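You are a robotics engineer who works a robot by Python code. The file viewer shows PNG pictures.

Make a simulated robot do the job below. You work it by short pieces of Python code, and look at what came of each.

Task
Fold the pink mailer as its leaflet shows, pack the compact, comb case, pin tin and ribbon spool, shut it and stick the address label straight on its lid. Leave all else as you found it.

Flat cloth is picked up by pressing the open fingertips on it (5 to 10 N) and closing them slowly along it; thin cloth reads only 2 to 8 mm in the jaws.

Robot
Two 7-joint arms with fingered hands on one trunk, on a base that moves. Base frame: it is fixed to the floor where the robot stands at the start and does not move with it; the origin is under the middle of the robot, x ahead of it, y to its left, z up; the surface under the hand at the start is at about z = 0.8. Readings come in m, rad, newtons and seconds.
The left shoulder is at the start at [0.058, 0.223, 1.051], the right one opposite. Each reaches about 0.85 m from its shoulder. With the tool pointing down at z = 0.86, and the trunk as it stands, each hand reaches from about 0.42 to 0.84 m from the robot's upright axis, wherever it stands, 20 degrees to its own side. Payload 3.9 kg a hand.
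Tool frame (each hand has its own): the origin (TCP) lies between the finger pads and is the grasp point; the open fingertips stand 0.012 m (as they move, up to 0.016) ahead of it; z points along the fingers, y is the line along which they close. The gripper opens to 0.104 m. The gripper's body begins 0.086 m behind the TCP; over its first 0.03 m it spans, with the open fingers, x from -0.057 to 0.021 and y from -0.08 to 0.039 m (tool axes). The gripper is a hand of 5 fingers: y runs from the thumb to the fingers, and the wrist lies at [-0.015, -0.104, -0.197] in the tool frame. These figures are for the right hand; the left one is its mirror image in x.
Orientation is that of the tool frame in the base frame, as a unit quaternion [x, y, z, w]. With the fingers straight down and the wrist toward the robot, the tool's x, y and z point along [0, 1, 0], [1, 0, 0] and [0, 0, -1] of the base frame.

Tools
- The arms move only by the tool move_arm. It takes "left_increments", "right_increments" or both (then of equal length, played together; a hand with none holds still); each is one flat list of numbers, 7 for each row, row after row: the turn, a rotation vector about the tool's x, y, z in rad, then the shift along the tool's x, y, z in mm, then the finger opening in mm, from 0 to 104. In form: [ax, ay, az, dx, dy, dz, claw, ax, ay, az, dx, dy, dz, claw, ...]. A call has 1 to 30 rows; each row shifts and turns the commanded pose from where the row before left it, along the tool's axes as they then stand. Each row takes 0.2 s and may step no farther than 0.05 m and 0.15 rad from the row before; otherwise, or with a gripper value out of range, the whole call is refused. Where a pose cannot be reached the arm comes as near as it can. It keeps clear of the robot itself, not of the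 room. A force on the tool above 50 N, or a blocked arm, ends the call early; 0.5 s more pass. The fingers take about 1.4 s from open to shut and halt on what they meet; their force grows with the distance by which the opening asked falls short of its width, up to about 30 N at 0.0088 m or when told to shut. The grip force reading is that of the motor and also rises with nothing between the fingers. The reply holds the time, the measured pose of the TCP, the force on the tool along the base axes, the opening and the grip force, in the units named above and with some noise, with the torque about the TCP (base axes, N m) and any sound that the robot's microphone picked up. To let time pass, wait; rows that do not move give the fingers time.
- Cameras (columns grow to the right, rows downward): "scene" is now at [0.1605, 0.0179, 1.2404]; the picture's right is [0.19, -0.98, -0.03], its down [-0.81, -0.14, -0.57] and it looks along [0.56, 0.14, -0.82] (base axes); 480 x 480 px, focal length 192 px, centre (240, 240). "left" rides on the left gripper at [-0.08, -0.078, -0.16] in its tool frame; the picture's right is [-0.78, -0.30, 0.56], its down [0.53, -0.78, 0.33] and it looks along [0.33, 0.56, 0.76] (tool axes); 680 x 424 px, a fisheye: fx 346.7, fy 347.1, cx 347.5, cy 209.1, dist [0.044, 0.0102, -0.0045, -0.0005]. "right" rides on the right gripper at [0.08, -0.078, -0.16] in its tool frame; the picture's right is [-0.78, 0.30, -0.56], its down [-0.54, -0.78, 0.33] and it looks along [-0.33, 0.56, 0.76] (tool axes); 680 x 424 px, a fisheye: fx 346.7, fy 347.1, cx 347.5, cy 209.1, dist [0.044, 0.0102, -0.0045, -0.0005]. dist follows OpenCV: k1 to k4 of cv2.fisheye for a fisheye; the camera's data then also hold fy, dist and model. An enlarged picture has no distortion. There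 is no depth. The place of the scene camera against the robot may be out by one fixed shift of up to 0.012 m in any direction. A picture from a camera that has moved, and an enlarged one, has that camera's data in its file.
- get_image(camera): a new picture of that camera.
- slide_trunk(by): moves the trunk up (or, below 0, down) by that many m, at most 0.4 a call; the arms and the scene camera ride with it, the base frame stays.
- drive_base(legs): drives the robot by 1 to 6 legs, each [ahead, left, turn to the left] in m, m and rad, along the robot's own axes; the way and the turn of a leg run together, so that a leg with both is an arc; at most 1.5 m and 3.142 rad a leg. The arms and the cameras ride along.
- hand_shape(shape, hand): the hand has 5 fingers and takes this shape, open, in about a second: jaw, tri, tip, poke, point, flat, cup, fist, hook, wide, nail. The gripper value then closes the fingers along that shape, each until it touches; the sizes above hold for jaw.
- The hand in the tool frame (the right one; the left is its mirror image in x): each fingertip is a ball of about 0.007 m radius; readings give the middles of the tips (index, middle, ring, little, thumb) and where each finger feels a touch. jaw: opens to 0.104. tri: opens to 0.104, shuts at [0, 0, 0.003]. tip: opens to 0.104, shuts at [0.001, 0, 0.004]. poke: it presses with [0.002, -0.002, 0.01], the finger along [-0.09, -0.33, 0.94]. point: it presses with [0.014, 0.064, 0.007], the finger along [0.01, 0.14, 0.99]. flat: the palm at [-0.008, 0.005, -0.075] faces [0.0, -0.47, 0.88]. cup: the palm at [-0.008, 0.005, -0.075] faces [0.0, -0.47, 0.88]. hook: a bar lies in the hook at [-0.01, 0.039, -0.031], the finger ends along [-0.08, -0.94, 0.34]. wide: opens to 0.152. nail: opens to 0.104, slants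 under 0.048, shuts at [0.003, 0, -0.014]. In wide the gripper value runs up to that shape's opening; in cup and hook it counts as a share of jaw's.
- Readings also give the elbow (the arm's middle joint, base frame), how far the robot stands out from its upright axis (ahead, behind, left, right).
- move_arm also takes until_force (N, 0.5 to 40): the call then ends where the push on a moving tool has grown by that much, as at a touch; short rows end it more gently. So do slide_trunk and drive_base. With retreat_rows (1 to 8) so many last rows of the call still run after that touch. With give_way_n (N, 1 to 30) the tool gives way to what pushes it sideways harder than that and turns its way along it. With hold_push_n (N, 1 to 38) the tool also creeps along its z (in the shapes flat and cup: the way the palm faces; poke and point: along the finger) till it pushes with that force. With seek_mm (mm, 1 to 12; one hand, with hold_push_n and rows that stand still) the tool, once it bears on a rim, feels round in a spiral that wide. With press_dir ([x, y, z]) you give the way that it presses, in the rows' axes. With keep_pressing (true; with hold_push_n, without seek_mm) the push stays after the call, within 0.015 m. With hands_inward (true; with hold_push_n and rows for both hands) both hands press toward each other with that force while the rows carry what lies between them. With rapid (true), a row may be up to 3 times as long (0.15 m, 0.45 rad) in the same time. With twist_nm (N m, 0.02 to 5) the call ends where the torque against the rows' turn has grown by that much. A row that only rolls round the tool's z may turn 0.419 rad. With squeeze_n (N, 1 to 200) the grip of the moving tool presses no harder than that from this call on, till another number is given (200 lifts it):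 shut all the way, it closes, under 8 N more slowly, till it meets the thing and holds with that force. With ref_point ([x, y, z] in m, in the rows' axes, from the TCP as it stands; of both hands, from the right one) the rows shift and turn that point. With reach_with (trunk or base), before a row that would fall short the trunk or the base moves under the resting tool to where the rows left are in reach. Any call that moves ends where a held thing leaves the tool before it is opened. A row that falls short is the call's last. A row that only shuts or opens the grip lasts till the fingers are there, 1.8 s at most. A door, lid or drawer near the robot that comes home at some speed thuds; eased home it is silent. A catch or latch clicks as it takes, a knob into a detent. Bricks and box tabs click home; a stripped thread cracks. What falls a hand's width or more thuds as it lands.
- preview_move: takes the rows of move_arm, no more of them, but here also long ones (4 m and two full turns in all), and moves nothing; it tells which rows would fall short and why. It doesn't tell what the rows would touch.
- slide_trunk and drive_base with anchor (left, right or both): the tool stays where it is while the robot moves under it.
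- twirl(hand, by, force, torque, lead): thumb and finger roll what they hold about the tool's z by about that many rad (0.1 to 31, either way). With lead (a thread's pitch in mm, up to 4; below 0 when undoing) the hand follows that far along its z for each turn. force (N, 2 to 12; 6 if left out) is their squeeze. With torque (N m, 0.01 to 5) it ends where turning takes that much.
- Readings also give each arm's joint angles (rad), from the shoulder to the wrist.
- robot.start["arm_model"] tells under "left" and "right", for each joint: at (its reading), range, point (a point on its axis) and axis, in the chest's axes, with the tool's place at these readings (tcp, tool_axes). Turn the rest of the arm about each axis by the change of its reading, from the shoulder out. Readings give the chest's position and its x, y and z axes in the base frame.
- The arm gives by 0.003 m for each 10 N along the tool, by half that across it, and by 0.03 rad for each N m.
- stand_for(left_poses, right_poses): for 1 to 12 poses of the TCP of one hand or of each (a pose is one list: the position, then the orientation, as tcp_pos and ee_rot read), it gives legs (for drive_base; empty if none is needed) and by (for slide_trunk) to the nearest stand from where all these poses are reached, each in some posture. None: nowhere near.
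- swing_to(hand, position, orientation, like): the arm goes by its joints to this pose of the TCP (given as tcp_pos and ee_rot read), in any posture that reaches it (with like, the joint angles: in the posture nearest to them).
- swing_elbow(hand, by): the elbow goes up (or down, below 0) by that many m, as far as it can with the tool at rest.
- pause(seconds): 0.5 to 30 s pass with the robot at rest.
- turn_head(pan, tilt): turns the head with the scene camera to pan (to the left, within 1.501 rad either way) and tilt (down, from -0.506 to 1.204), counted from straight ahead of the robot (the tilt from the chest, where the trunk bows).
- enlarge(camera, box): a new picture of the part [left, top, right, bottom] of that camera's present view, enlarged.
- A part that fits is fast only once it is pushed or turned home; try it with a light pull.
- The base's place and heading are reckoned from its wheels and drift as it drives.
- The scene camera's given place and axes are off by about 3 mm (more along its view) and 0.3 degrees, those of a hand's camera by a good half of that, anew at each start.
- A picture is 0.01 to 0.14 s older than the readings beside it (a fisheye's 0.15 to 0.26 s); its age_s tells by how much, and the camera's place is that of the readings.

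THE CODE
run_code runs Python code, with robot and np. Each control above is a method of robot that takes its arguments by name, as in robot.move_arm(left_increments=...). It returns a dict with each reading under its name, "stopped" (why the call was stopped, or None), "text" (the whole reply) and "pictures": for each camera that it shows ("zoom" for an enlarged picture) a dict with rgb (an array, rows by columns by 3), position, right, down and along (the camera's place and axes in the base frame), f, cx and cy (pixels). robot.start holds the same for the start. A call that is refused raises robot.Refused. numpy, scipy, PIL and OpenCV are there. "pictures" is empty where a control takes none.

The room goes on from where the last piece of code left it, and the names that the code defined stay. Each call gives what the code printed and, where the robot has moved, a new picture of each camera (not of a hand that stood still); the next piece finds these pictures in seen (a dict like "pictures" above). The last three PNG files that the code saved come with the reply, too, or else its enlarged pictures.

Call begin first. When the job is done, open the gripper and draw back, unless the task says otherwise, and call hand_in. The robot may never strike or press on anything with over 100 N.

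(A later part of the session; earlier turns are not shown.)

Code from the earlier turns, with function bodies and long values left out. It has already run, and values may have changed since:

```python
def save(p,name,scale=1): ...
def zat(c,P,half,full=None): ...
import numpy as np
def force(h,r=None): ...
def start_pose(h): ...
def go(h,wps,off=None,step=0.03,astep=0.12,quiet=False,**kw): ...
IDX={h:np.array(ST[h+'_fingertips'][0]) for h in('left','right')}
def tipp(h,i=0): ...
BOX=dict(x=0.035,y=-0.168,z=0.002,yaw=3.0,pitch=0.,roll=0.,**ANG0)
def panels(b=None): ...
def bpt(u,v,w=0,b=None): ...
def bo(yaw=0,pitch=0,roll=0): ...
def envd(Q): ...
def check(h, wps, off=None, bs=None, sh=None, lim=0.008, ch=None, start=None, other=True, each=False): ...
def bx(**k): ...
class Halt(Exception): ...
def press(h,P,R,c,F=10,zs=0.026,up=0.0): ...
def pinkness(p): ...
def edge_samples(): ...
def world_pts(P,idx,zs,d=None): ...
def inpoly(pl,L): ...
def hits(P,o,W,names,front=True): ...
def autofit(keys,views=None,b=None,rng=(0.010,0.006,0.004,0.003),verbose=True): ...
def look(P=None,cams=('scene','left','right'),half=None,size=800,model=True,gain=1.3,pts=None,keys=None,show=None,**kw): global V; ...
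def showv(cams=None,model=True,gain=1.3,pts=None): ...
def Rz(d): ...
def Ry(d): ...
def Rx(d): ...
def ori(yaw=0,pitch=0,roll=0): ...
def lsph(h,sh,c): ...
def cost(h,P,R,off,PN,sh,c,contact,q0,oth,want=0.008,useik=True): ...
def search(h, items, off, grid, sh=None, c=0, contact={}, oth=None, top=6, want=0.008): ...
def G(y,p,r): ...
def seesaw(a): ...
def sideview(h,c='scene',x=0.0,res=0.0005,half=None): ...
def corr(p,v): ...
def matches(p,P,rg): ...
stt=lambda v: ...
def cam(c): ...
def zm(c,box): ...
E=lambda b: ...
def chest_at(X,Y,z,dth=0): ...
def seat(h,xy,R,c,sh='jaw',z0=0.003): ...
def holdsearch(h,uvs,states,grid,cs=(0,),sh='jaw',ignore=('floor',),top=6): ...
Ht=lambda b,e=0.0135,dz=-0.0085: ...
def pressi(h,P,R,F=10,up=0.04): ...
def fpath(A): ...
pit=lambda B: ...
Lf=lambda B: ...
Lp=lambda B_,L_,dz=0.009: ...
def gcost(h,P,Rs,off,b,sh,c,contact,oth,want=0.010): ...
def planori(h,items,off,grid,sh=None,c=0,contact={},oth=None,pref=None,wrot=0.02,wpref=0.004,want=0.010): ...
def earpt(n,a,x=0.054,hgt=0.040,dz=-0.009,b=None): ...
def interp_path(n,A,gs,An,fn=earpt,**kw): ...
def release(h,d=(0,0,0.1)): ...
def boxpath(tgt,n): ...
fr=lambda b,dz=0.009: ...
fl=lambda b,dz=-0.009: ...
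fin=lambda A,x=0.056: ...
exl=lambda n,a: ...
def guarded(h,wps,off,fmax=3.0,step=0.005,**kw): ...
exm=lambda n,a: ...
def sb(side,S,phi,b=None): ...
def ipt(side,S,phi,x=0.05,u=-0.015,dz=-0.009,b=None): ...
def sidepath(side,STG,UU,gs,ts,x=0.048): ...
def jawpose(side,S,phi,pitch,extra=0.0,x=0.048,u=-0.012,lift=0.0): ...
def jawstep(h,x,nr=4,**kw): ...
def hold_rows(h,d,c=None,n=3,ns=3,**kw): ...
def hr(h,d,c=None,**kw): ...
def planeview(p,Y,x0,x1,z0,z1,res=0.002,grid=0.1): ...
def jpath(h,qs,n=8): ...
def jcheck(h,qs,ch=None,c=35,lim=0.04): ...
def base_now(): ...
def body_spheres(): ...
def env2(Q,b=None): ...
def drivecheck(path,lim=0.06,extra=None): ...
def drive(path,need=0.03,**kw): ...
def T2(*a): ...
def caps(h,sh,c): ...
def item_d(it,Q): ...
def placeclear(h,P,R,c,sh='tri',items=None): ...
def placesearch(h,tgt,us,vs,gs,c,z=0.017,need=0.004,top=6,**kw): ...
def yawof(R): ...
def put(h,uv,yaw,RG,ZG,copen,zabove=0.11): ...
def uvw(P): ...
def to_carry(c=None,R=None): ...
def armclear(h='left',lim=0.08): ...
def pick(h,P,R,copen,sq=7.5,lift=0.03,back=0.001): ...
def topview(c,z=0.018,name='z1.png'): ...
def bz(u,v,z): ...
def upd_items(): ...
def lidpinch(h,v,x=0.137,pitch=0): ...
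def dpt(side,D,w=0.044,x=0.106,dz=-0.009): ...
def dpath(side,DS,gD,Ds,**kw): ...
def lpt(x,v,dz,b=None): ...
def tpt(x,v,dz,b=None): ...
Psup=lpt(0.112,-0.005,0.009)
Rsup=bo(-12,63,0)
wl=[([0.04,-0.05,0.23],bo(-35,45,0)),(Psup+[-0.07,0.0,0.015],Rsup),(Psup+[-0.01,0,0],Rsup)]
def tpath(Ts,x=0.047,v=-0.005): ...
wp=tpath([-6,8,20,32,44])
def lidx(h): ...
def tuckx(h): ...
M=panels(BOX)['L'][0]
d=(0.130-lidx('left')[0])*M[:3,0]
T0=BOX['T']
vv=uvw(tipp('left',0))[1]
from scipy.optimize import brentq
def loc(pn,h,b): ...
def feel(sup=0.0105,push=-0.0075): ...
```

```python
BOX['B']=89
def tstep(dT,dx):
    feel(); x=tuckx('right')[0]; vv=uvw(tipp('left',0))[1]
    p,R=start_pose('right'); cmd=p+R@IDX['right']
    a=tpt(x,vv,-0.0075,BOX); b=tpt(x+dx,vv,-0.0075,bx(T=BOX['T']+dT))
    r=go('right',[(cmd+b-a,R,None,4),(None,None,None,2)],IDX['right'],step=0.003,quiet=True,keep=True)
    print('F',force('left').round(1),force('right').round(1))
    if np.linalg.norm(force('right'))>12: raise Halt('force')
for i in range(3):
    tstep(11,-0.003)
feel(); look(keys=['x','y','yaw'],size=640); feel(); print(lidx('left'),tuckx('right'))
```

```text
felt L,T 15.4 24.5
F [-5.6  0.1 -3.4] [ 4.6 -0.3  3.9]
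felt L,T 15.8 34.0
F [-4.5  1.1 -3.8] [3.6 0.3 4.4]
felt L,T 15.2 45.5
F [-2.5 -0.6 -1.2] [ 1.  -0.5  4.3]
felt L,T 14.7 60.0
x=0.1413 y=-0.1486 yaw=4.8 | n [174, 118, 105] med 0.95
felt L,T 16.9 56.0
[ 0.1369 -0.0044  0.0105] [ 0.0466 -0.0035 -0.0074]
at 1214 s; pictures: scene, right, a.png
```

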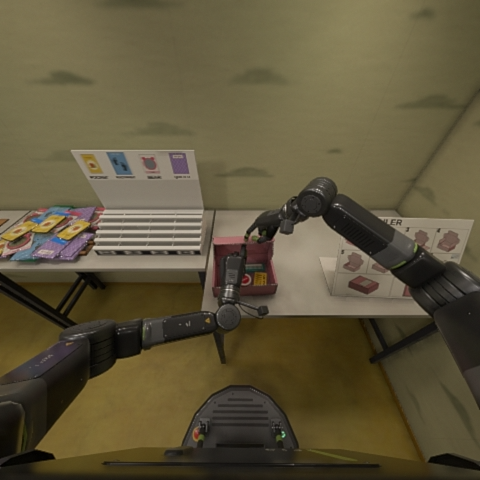

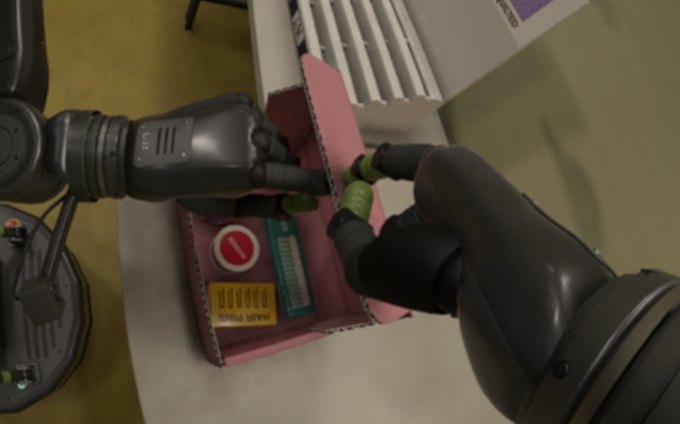

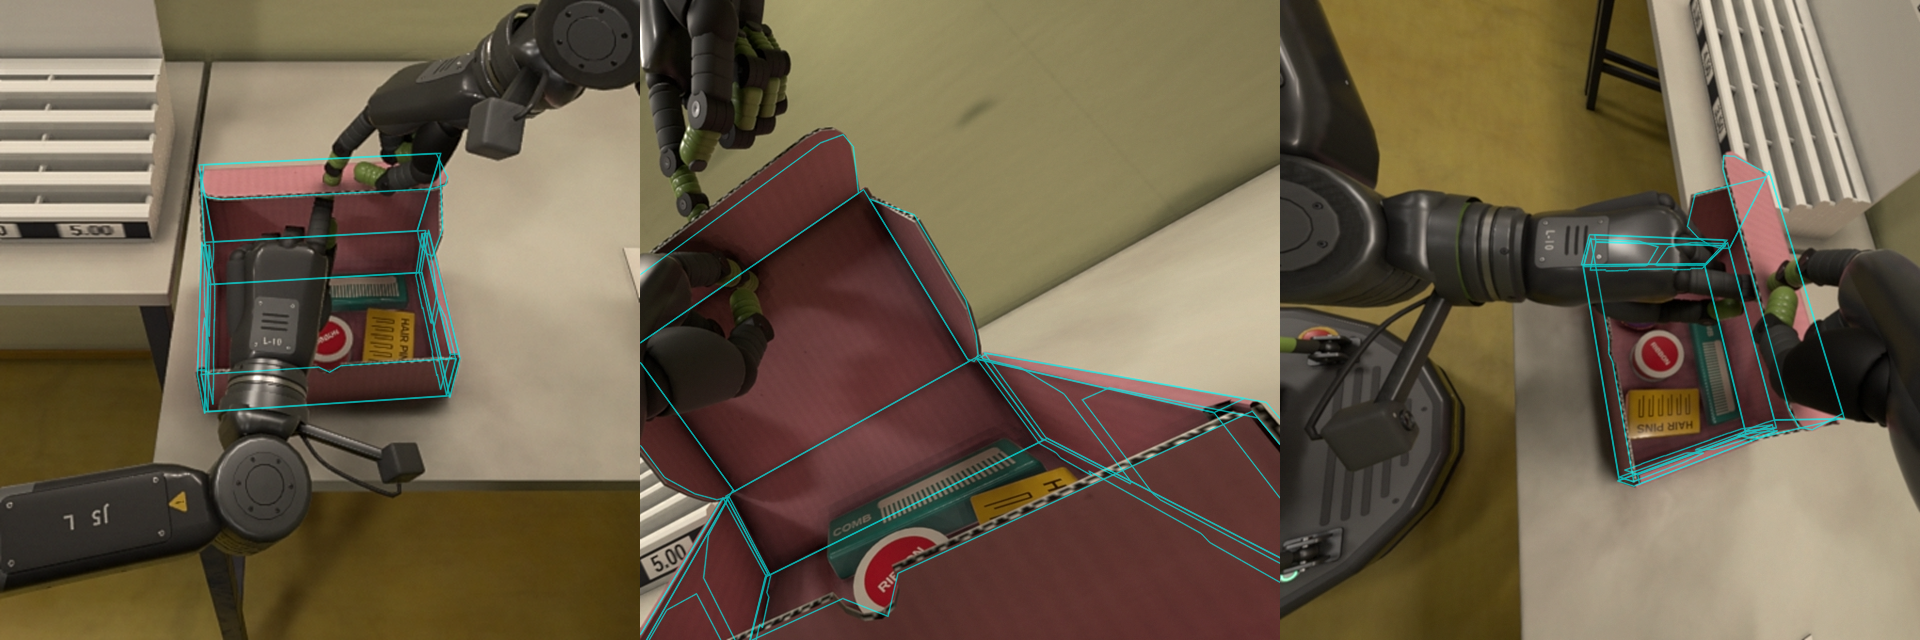

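```python
M=panels(BOX)['L'][0]; p,R=start_pose('left'); cur=p+R@IDX['left']
for xs,g in [(0.09,(-12,63,0)),(0.09,(-12,57,0)),(0.095,(-12,63,0))]:
    Pn=cur+(xs-lidx('left')[0])*M[:3,0]; print(xs,g)
    check('left',[(Pn,bo(*g)),(Pn,bo(*g))],IDX['left'],bs=[bx(T=57),bx(T=98)],lim=0.015,other=False)
```

```text
0.09 (-12, 63, 0)
0 ok m0.67 L:I=3
1 ok m0.66 L:I=3 T:I=13
0.09 (-12, 57, 0)
0 ok m0.70 L:I=3 T:I=15
1 ok m0.69 L:I=3 T:I=7 T:L=9 T:P=10 T:R=11 T:M=14
0.095 (-12, 63, 0)
0 ok m0.68 L:I=3 T:I=14
1 ok m0.67 L:I=3 T:I=9 T:L=14
at 1214 s; pictures: none, as the robot has not moved
```

```python
def supto(xs):
    M=panels(BOX)['L'][0]; d=(xs-lidx('left')[0])*M[:3,0]; p,R=start_pose('left')
    go('left',[(p+d,R,None,4),(None,None,None,2)],step=0.004,quiet=True,keep=True); print('sup F',force('left').round(1),force('right').round(1))
supto(0.122); tstep(11,-0.001); supto(0.105); tstep(9,0.0); 
look(keys=['x','y','yaw'],size=640); feel(); print(lidx('left'),tuckx('right'))
```

```text
sup F [-2.4 -0.4 -0.2] [ 0.5 -0.3  3.7]
felt L,T 16.6 55.5
F [-1.9 -1.8 -2.1] [ 0.6 -1.2  4.7]
sup F [-1.7 -0.6 -0.7] [0.9 0.1 3.1]
felt L,T 17.9 66.0
F [-1.7  0.5 -1.5] [0.2 0.7 3.9]
x=0.1454 y=-0.1491 yaw=3.5 | n [166, 109, 119] med 0.90
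felt L,T 18.7 73.0
[ 0.1068 -0.0007  0.0105] [ 0.0449 -0.0033 -0.0075]
at 1221 s; pictures: scene, right, left, a.png
```

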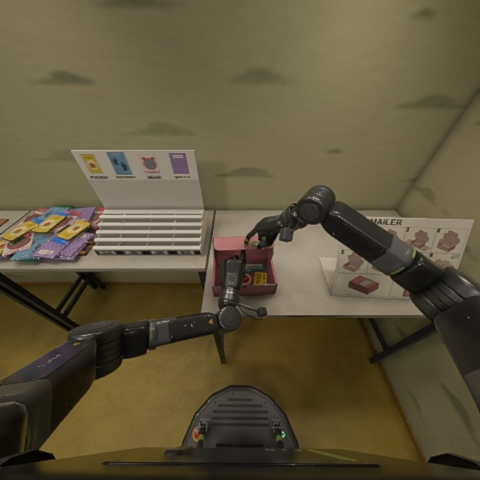

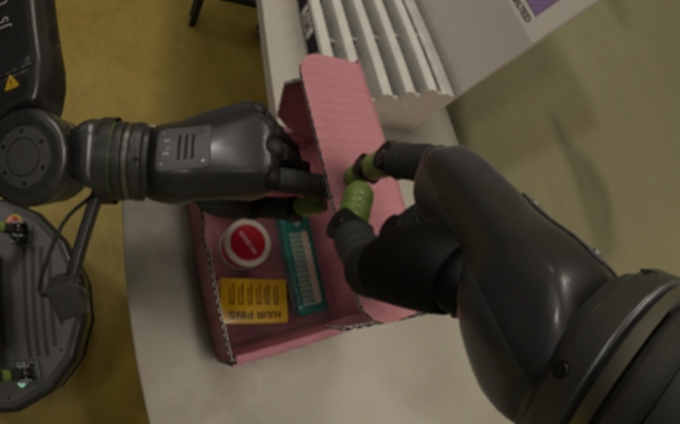

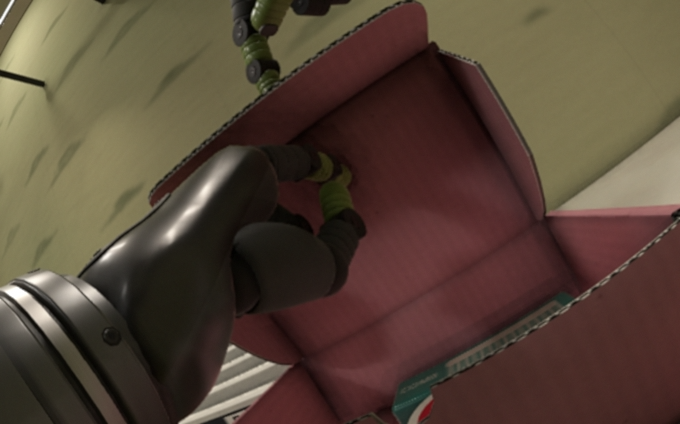

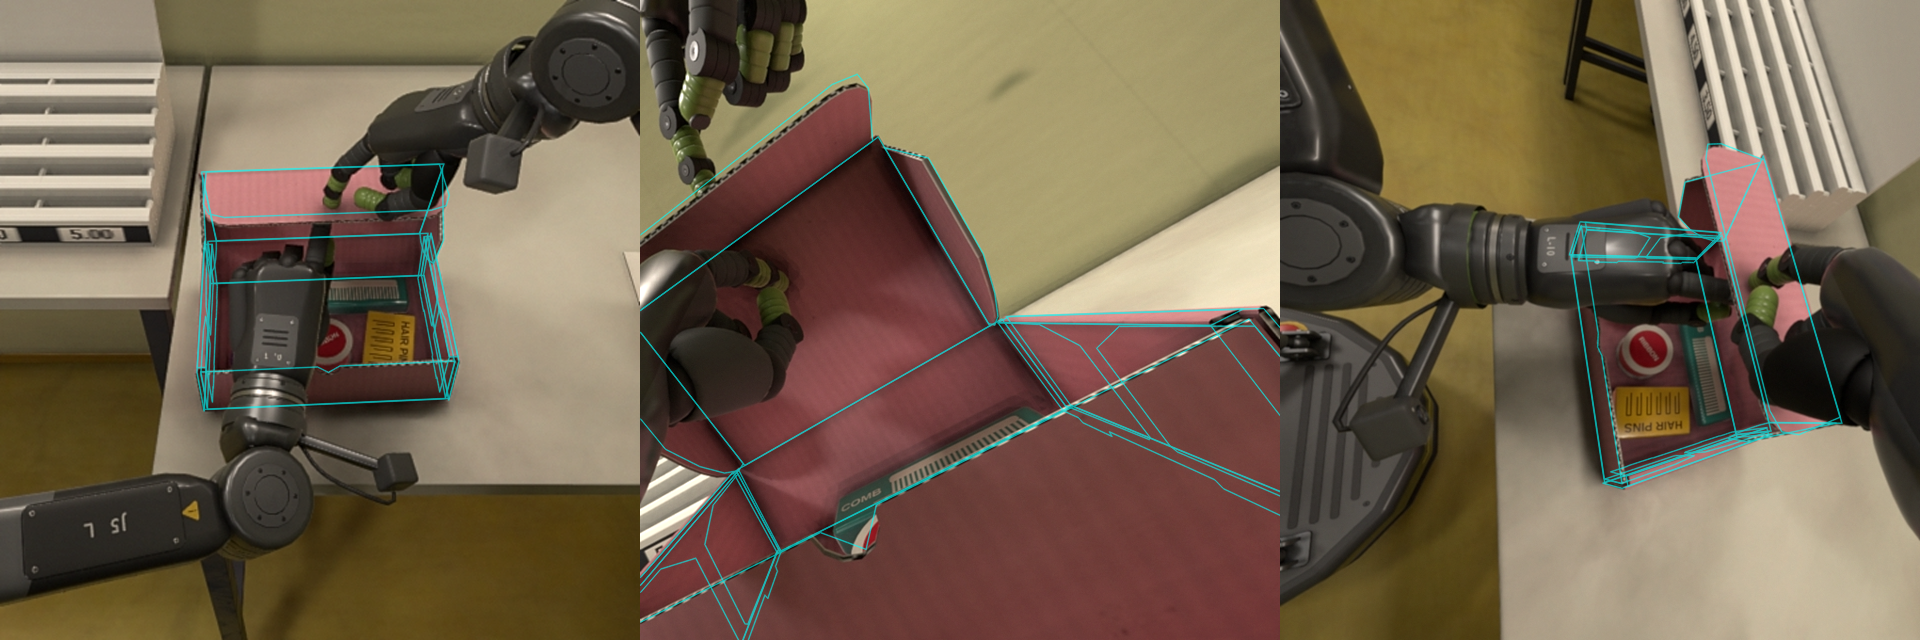

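```python
supto(0.09); tstep(11,0.0); tstep(11,0.0)
feel(); look(keys=['x','y','yaw','L','T'],size=640); print(lidx('left'),tuckx('right'))
```

```text
sup F [-0.9 -0.1 -0.7] [0.9 1.4 3.3]
felt L,T 18.5 75.5
F [ 0.8 -0.4 -0.5] [-1.   0.7  3.8]
felt L,T 19.5 81.5
F [-0.7  1.1 -0.8] [-0.9 -1.9  3.9]
felt L,T 19.3 95.5
x=0.1462 y=-0.1491 yaw=3.6 L=18.8 T=99.5(+-3) | n [168, 80, 117] med 1.00
[ 0.0905 -0.0016  0.012 ] [ 0.0463 -0.0027 -0.011 ]
at 1225 s; pictures: scene, right, left, a.png
```

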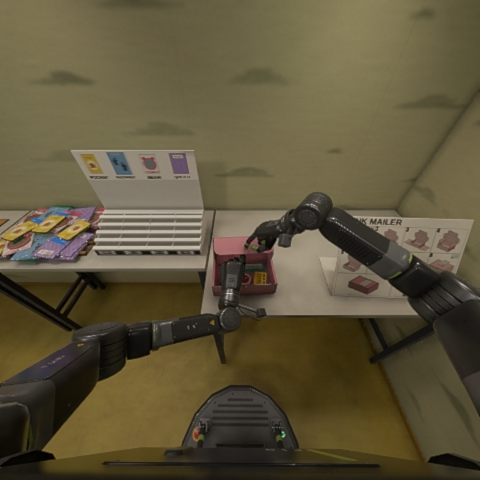

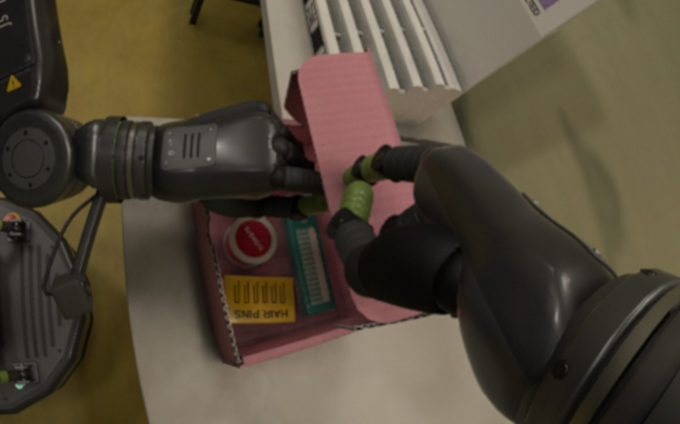

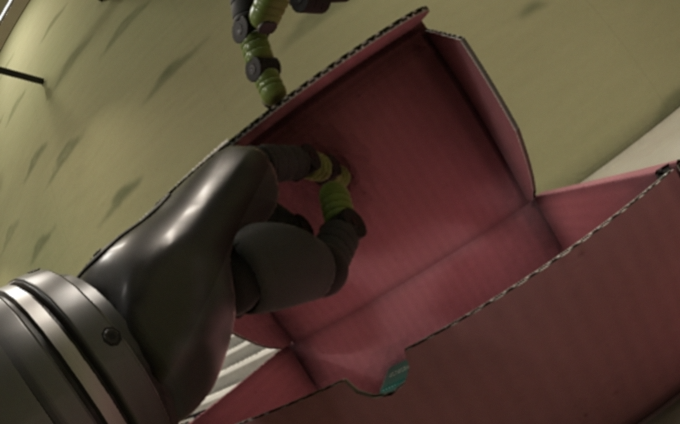

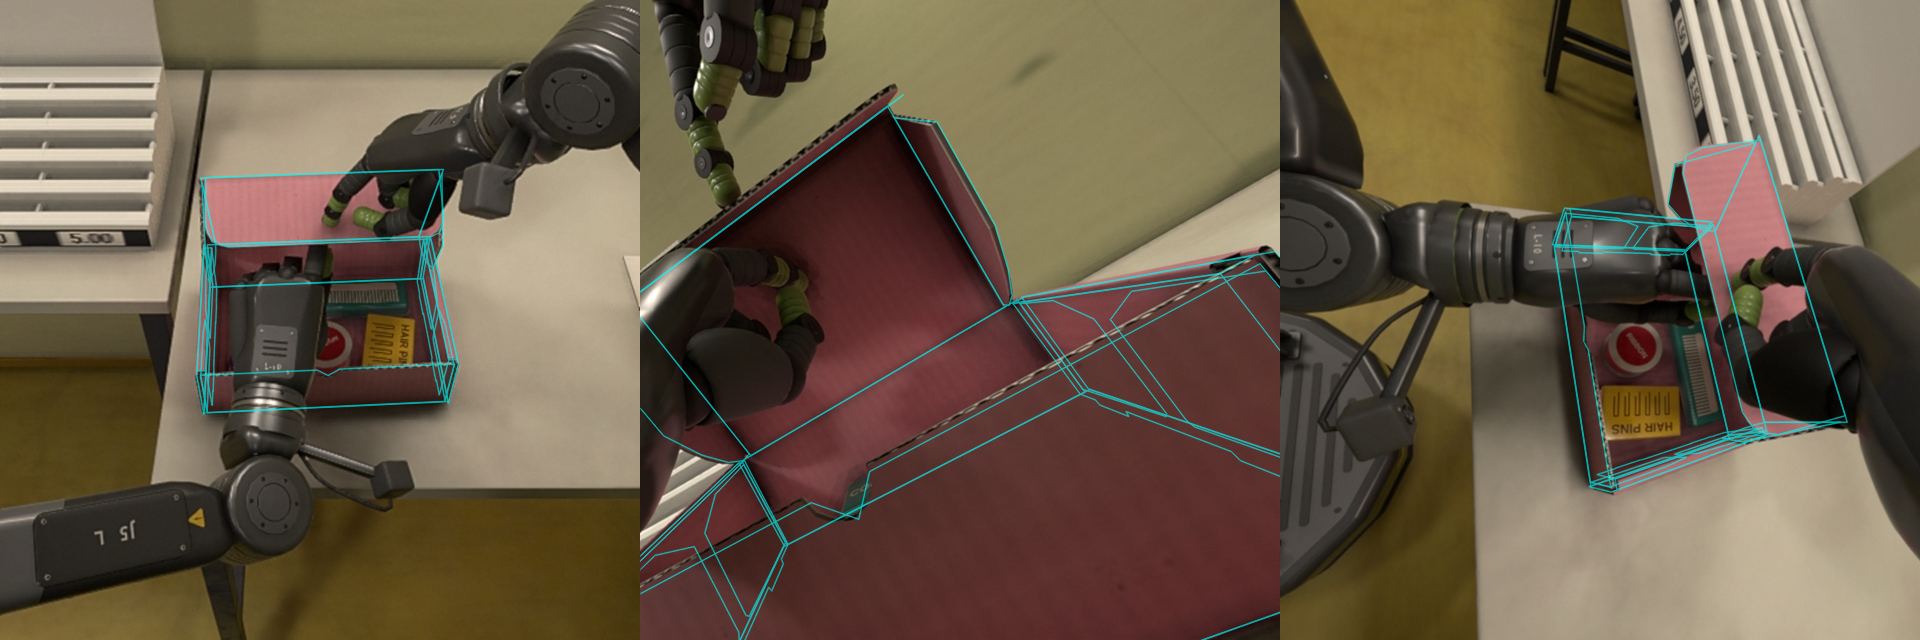

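```python
feel(); p,R=start_pose('right'); vv=uvw(tipp('right',0))[1]
wp=[(tpt(0.046,vv,-0.0085,bx(T=T_,L=BOX['L']-dl)),R) for T_,dl in ((88,1),(76,4),(64,7),(52,8))]
wp.append((wp[-1][0]+[0,-0.01,0.04],R)); wp.append((wp[-1][0]+[-0.08,-0.14,0.0],R))
go('right',wp[:5],IDX['right'],step=0.006,quiet=True,keep=False); go('right',wp[5:],IDX['right'],quiet=True)
p,R=start_pose('left'); cur=p+R@IDX['left']
go('left',[(cur+[-0.03,0,0.005],R),(cur+[-0.10,0.02,0.03],R),([0.03,0.0,0.2],bo(-45,35,0))],IDX['left'],quiet=True,keep=False)
BOX.update(L=10,T=62)
look(keys=['x','y','yaw','B','L','T','DL','DR'],size=640)
```

```text
felt L,T 19.8 94.5
x=0.1452 y=-0.1484 yaw=3.4 B=103.5(+-2) L=-13.1(+-3) T=71.6 DL=98.9 DR=98.3(+-2) | n [264, 212, 261] med 0.78
at 1234 s; pictures: scene, right, left, a.png
```

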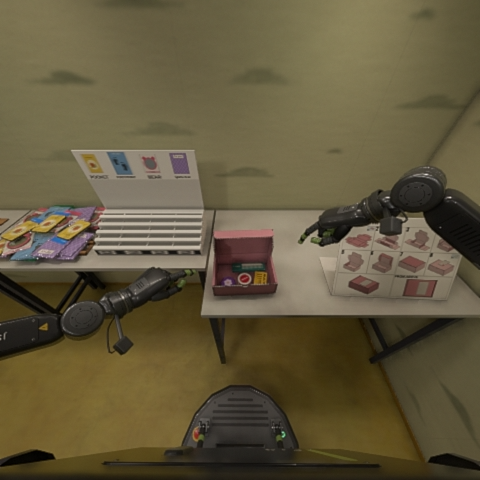

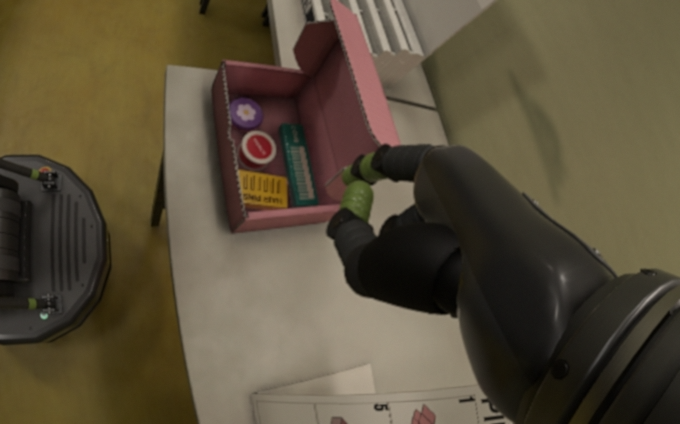

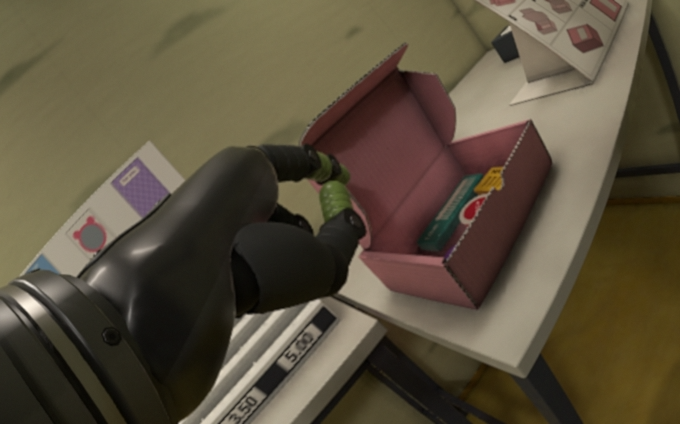

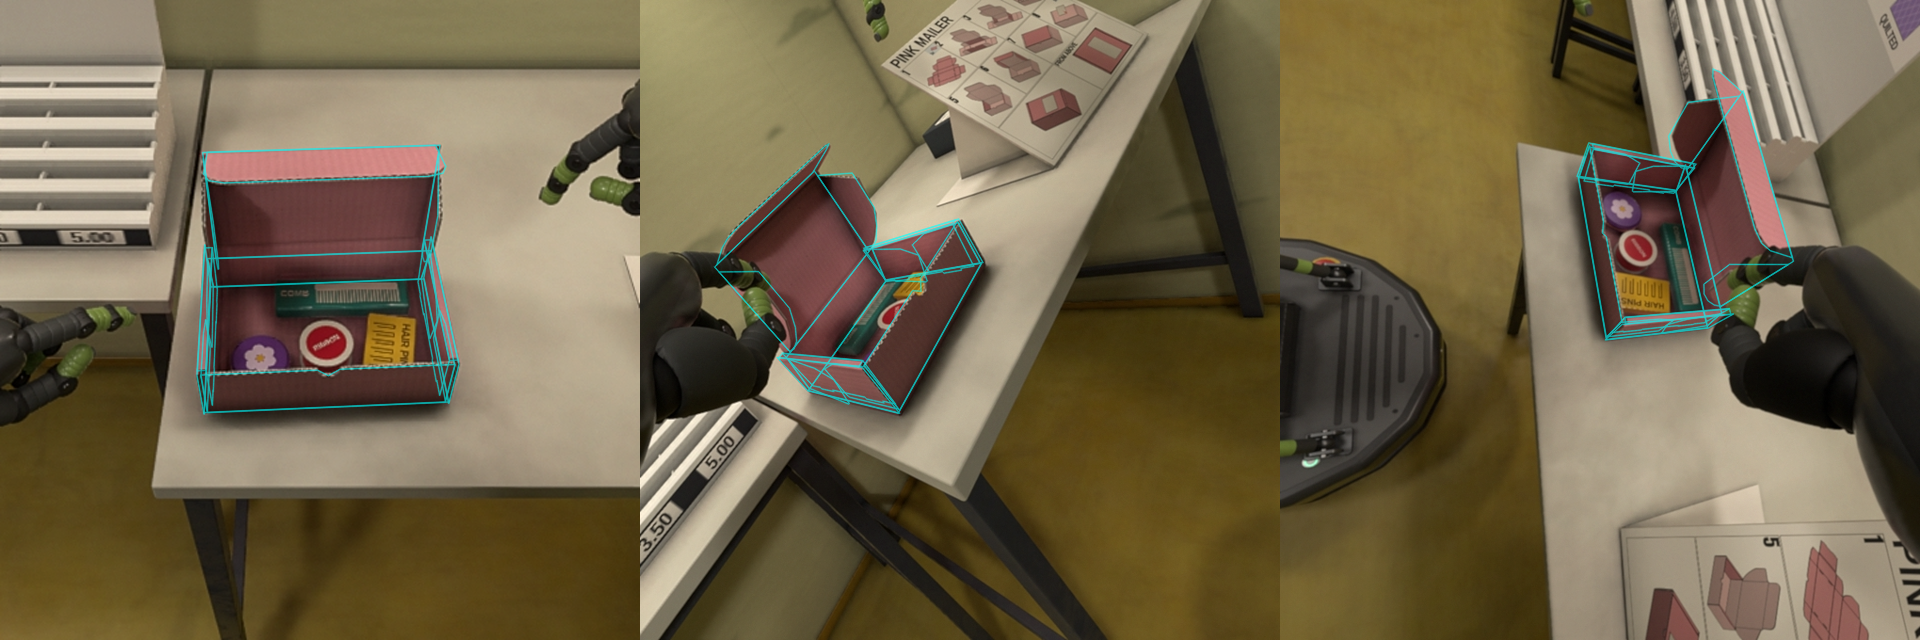

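```python
BOX.update(B=88.5,L=7,T=62,DL=91.5,DR=93)
look(keys=['x','y','yaw','L','T'],size=640)
look(keys=['x','y','yaw','L','T','DL','DR','F'],size=640)
save(zat('scene',bpt(0.0,0,0.09),50),'z0.png',1.5)
```

```text
x=0.1452 y=-0.1485 yaw=3.5 L=9.1 T=64.7 | n [266, 199, 265] med 0.81
x=0.1453 y=-0.1485 yaw=3.5 L=9.2 T=64.6 DL=91.8(+-2) DR=94.3 F=89.1 | n [267, 198, 267] med 0.80
at 1234 s; pictures: a.png, z0.png
```

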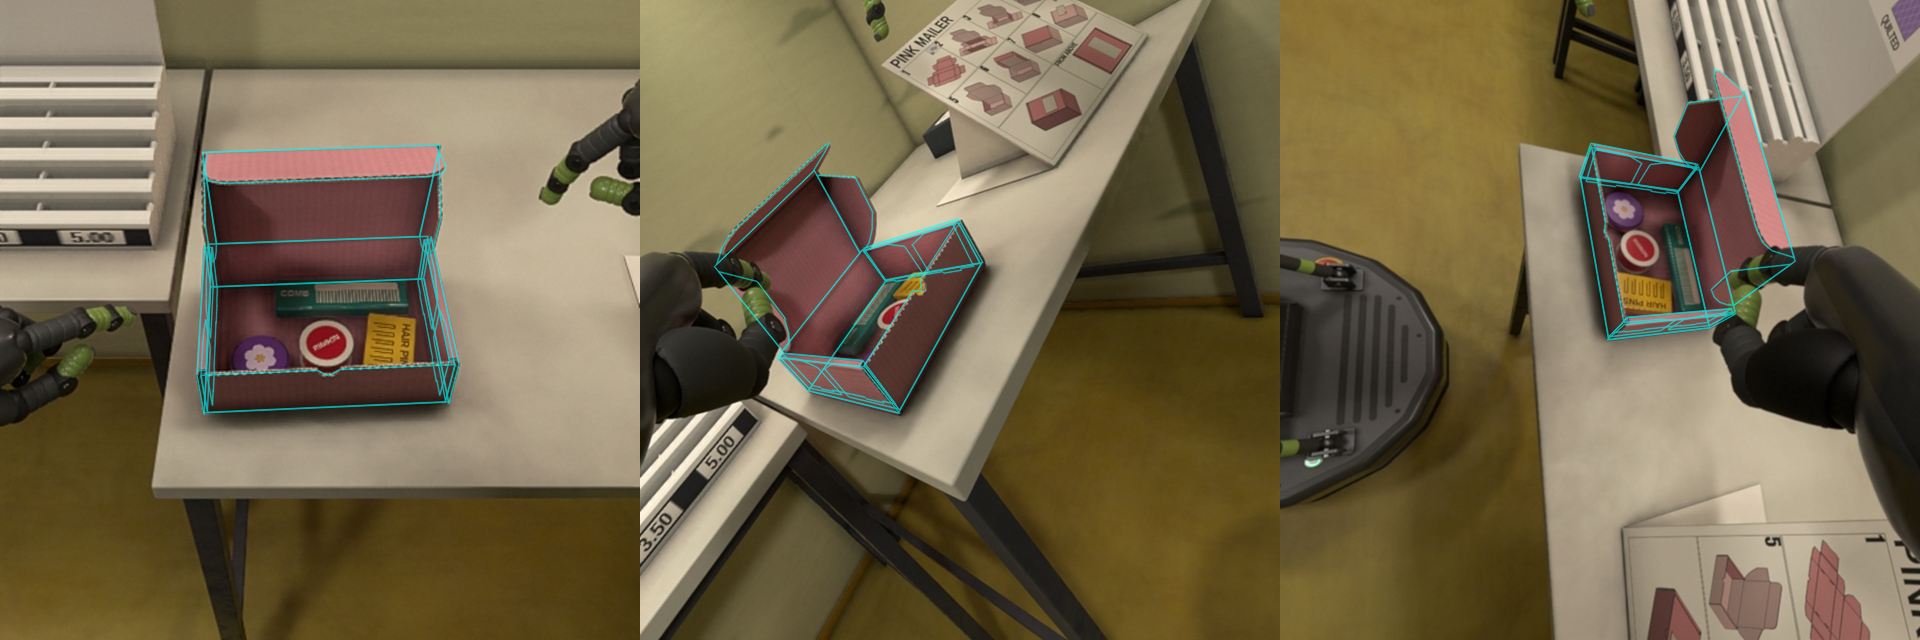

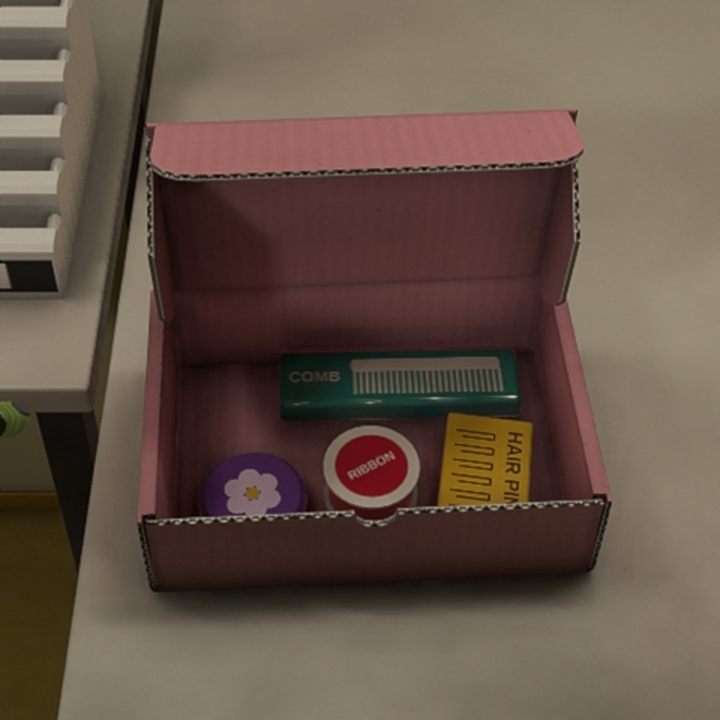

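```python
go('left',[([0.02,0.06,0.2],bo(-60,15,0))],IDX['left'],quiet=True)
drive([(-0.33,-0.15,0)])
look(keys=['x','y','yaw','L','T'],size=640)
R=bo(55,0,0); off=IDX['right']
st=[(9,60),(10,68),(14,76),(20,79),(27,79),(34,78),(42,77)]
wp=[(tpt(0.026,0.0,-0.008,bx(L=L_,T=T_)),R) for L_,T_ in st]
check('right',[(wp[0][0]+[0,-0.02,0.04],R)]+wp,off,bs=[BOX]+[bx(L=L_,T=max(T_,65)) for L_,T_ in st],lim=0.012)
```

```text
0 (np.float64(-0.33), np.float64(-0.15), np.float64(0.0)) legL:base=58
base [-0.327 -0.151  0.57 ]  
x=0.1452 y=-0.1480 yaw=3.7 L=9.0 T=64.6 | n [258, 247, 286] med 0.68
0 ok m0.59 
1 ok m0.79 T:I=1 T:T=10
2 ok m0.77 T:I=-1 T:T=10
3 ok m0.72 T:I=-1
4 ok m0.66 T:I=-1
5 ok m0.60 T:I=-1
6 ok m0.55 T:I=-1
7 ok m0.50 T:I=-1
at 1237 s; pictures: scene, right, left, a.png
```

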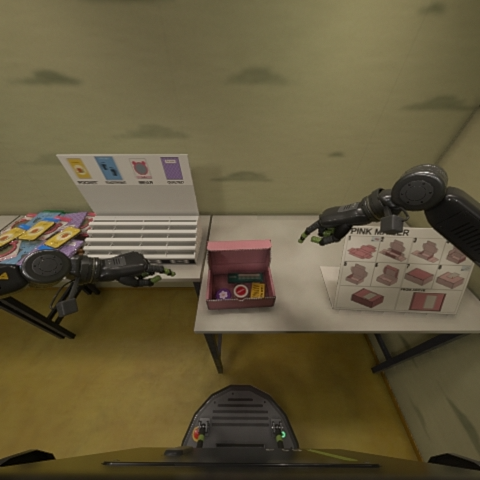

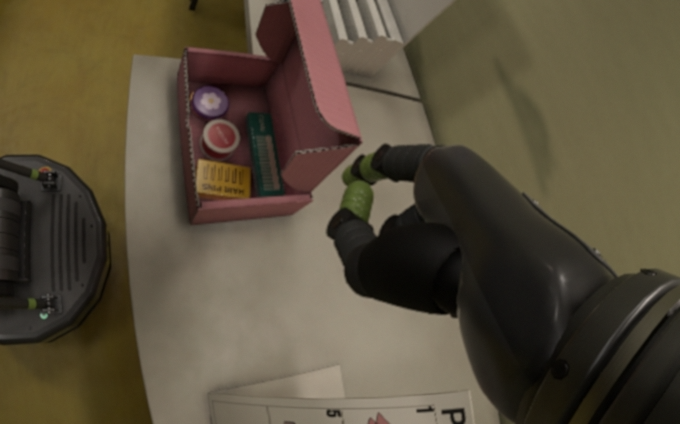

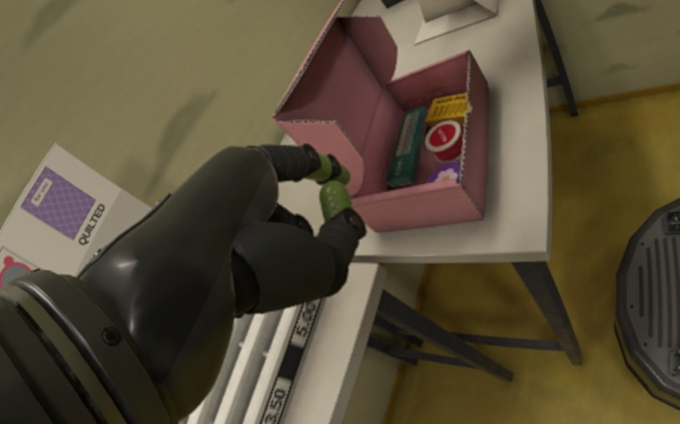

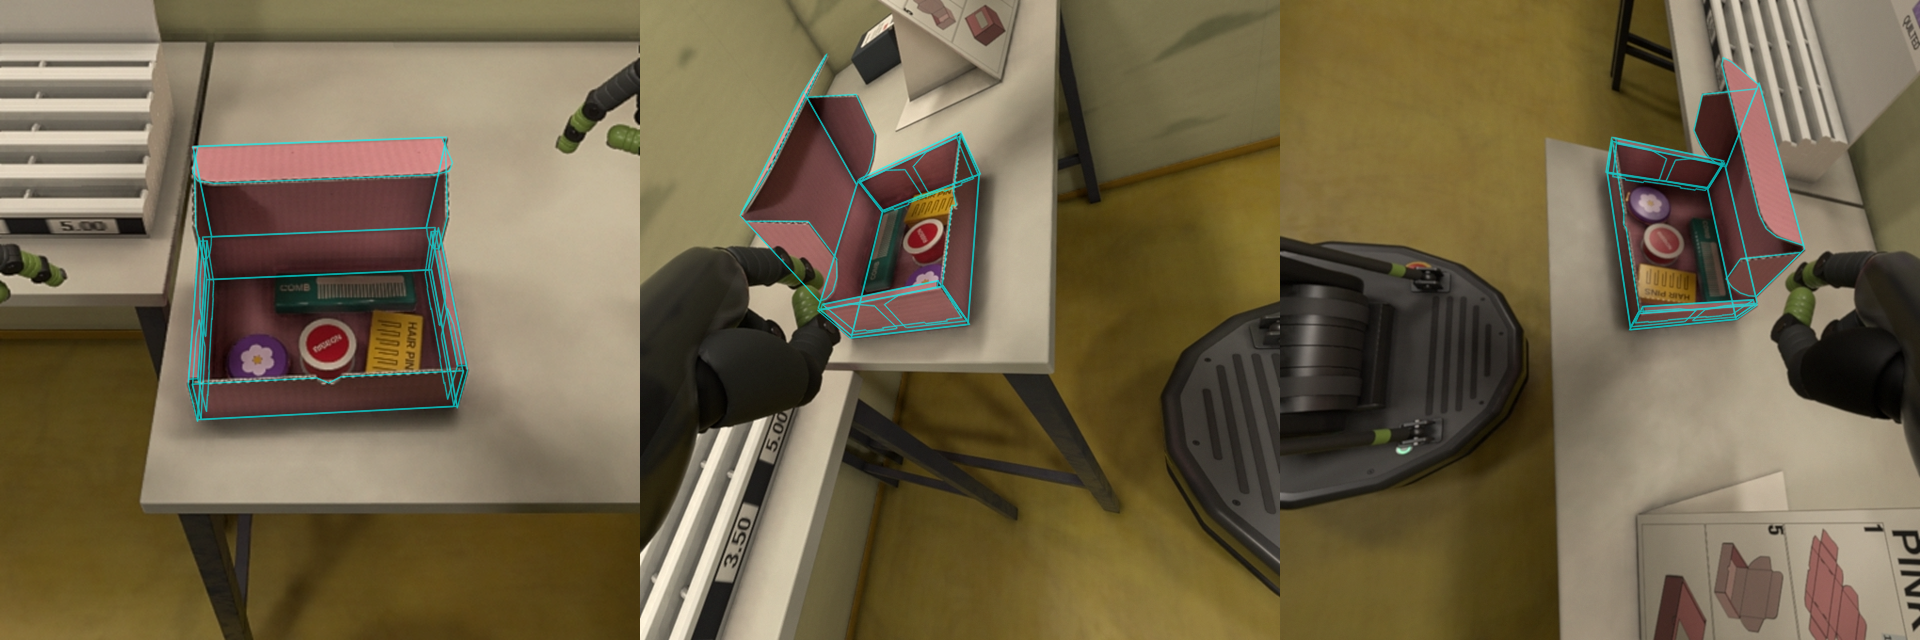

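```python
go('right',[(wp[0][0]+[0,-0.02,0.04],R)],off,quiet=True)
guarded('right',wp[:5],off,fmax=7)
print(force('right').round(1))
BOX.update(L=27,T=76)
look(keys=['x','y','yaw','L','T'],size=640)
```

```text
forces [0.6, 0.6, 2.5, 2.1, 3.1]
[-0.8  0.9  3.5]
x=0.1462 y=-0.1481 yaw=3.5 L=27.8 T=74.2 | n [192, 284, 214] med 0.78
at 1247 s; pictures: scene, right, a.png
```

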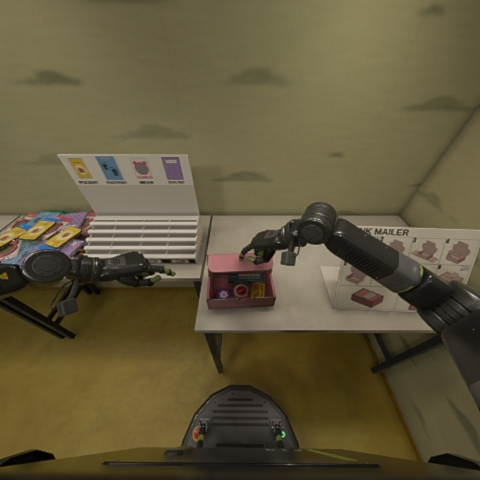

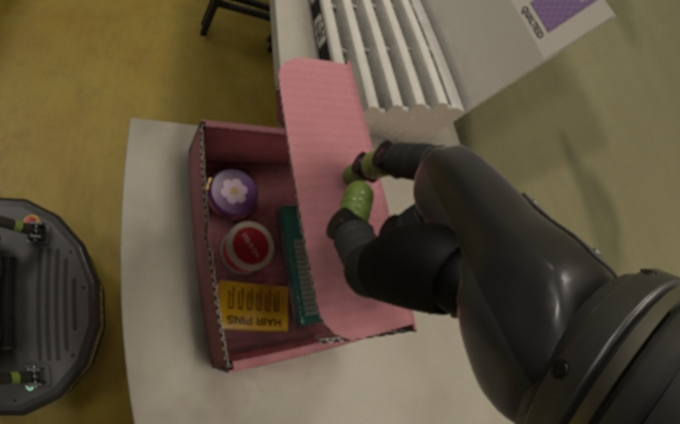

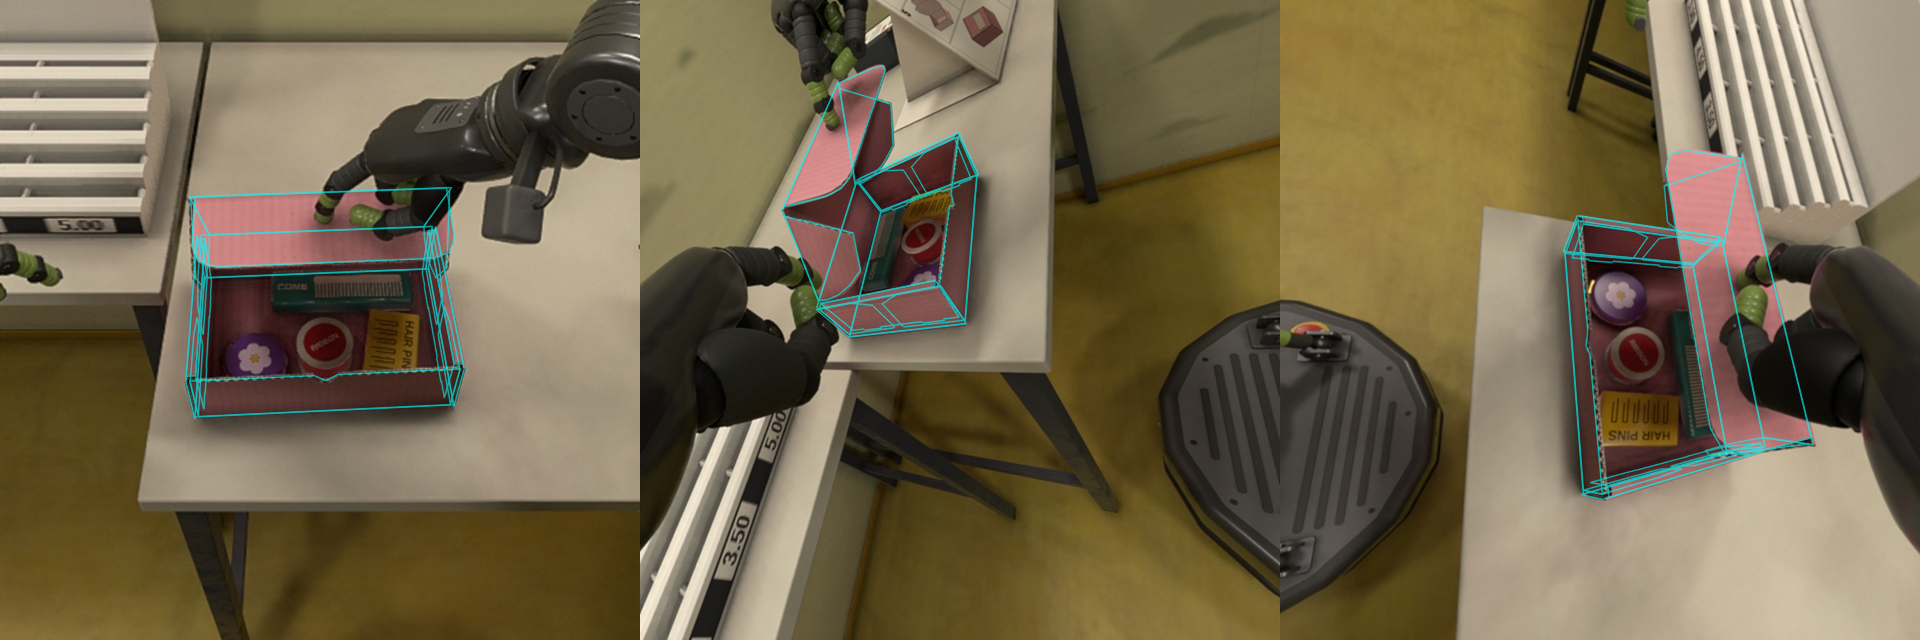

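```python
st=[(34,75),(40,75),(46,75),(52,75)]
wp=[(tpt(0.024,0.0,-0.008,bx(L=L_,T=T_)),R) for L_,T_ in st]
guarded('right',wp,off,fmax=7)
print(force('right').round(1))
BOX.update(L=52,T=74)
look(keys=['x','y','yaw','L','T'],size=640)
save(np.hstack([zat('left',bpt(0.03,0.1,0.08),60)['rgb'],zat('right',bpt(0.03,-0.1,0.07),70)['rgb']]),'z0.png')
```

```text
forces [4.3, 3.6, 4.2, 2.3]
[ 0.4 -1.1  1.8]
x=0.1506 y=-0.1481 yaw=3.1 L=51.9 T=74.3(+-2) | n [150, 192, 148] med 1.10
at 1254 s; pictures: scene, right, a.png, z0.png
```

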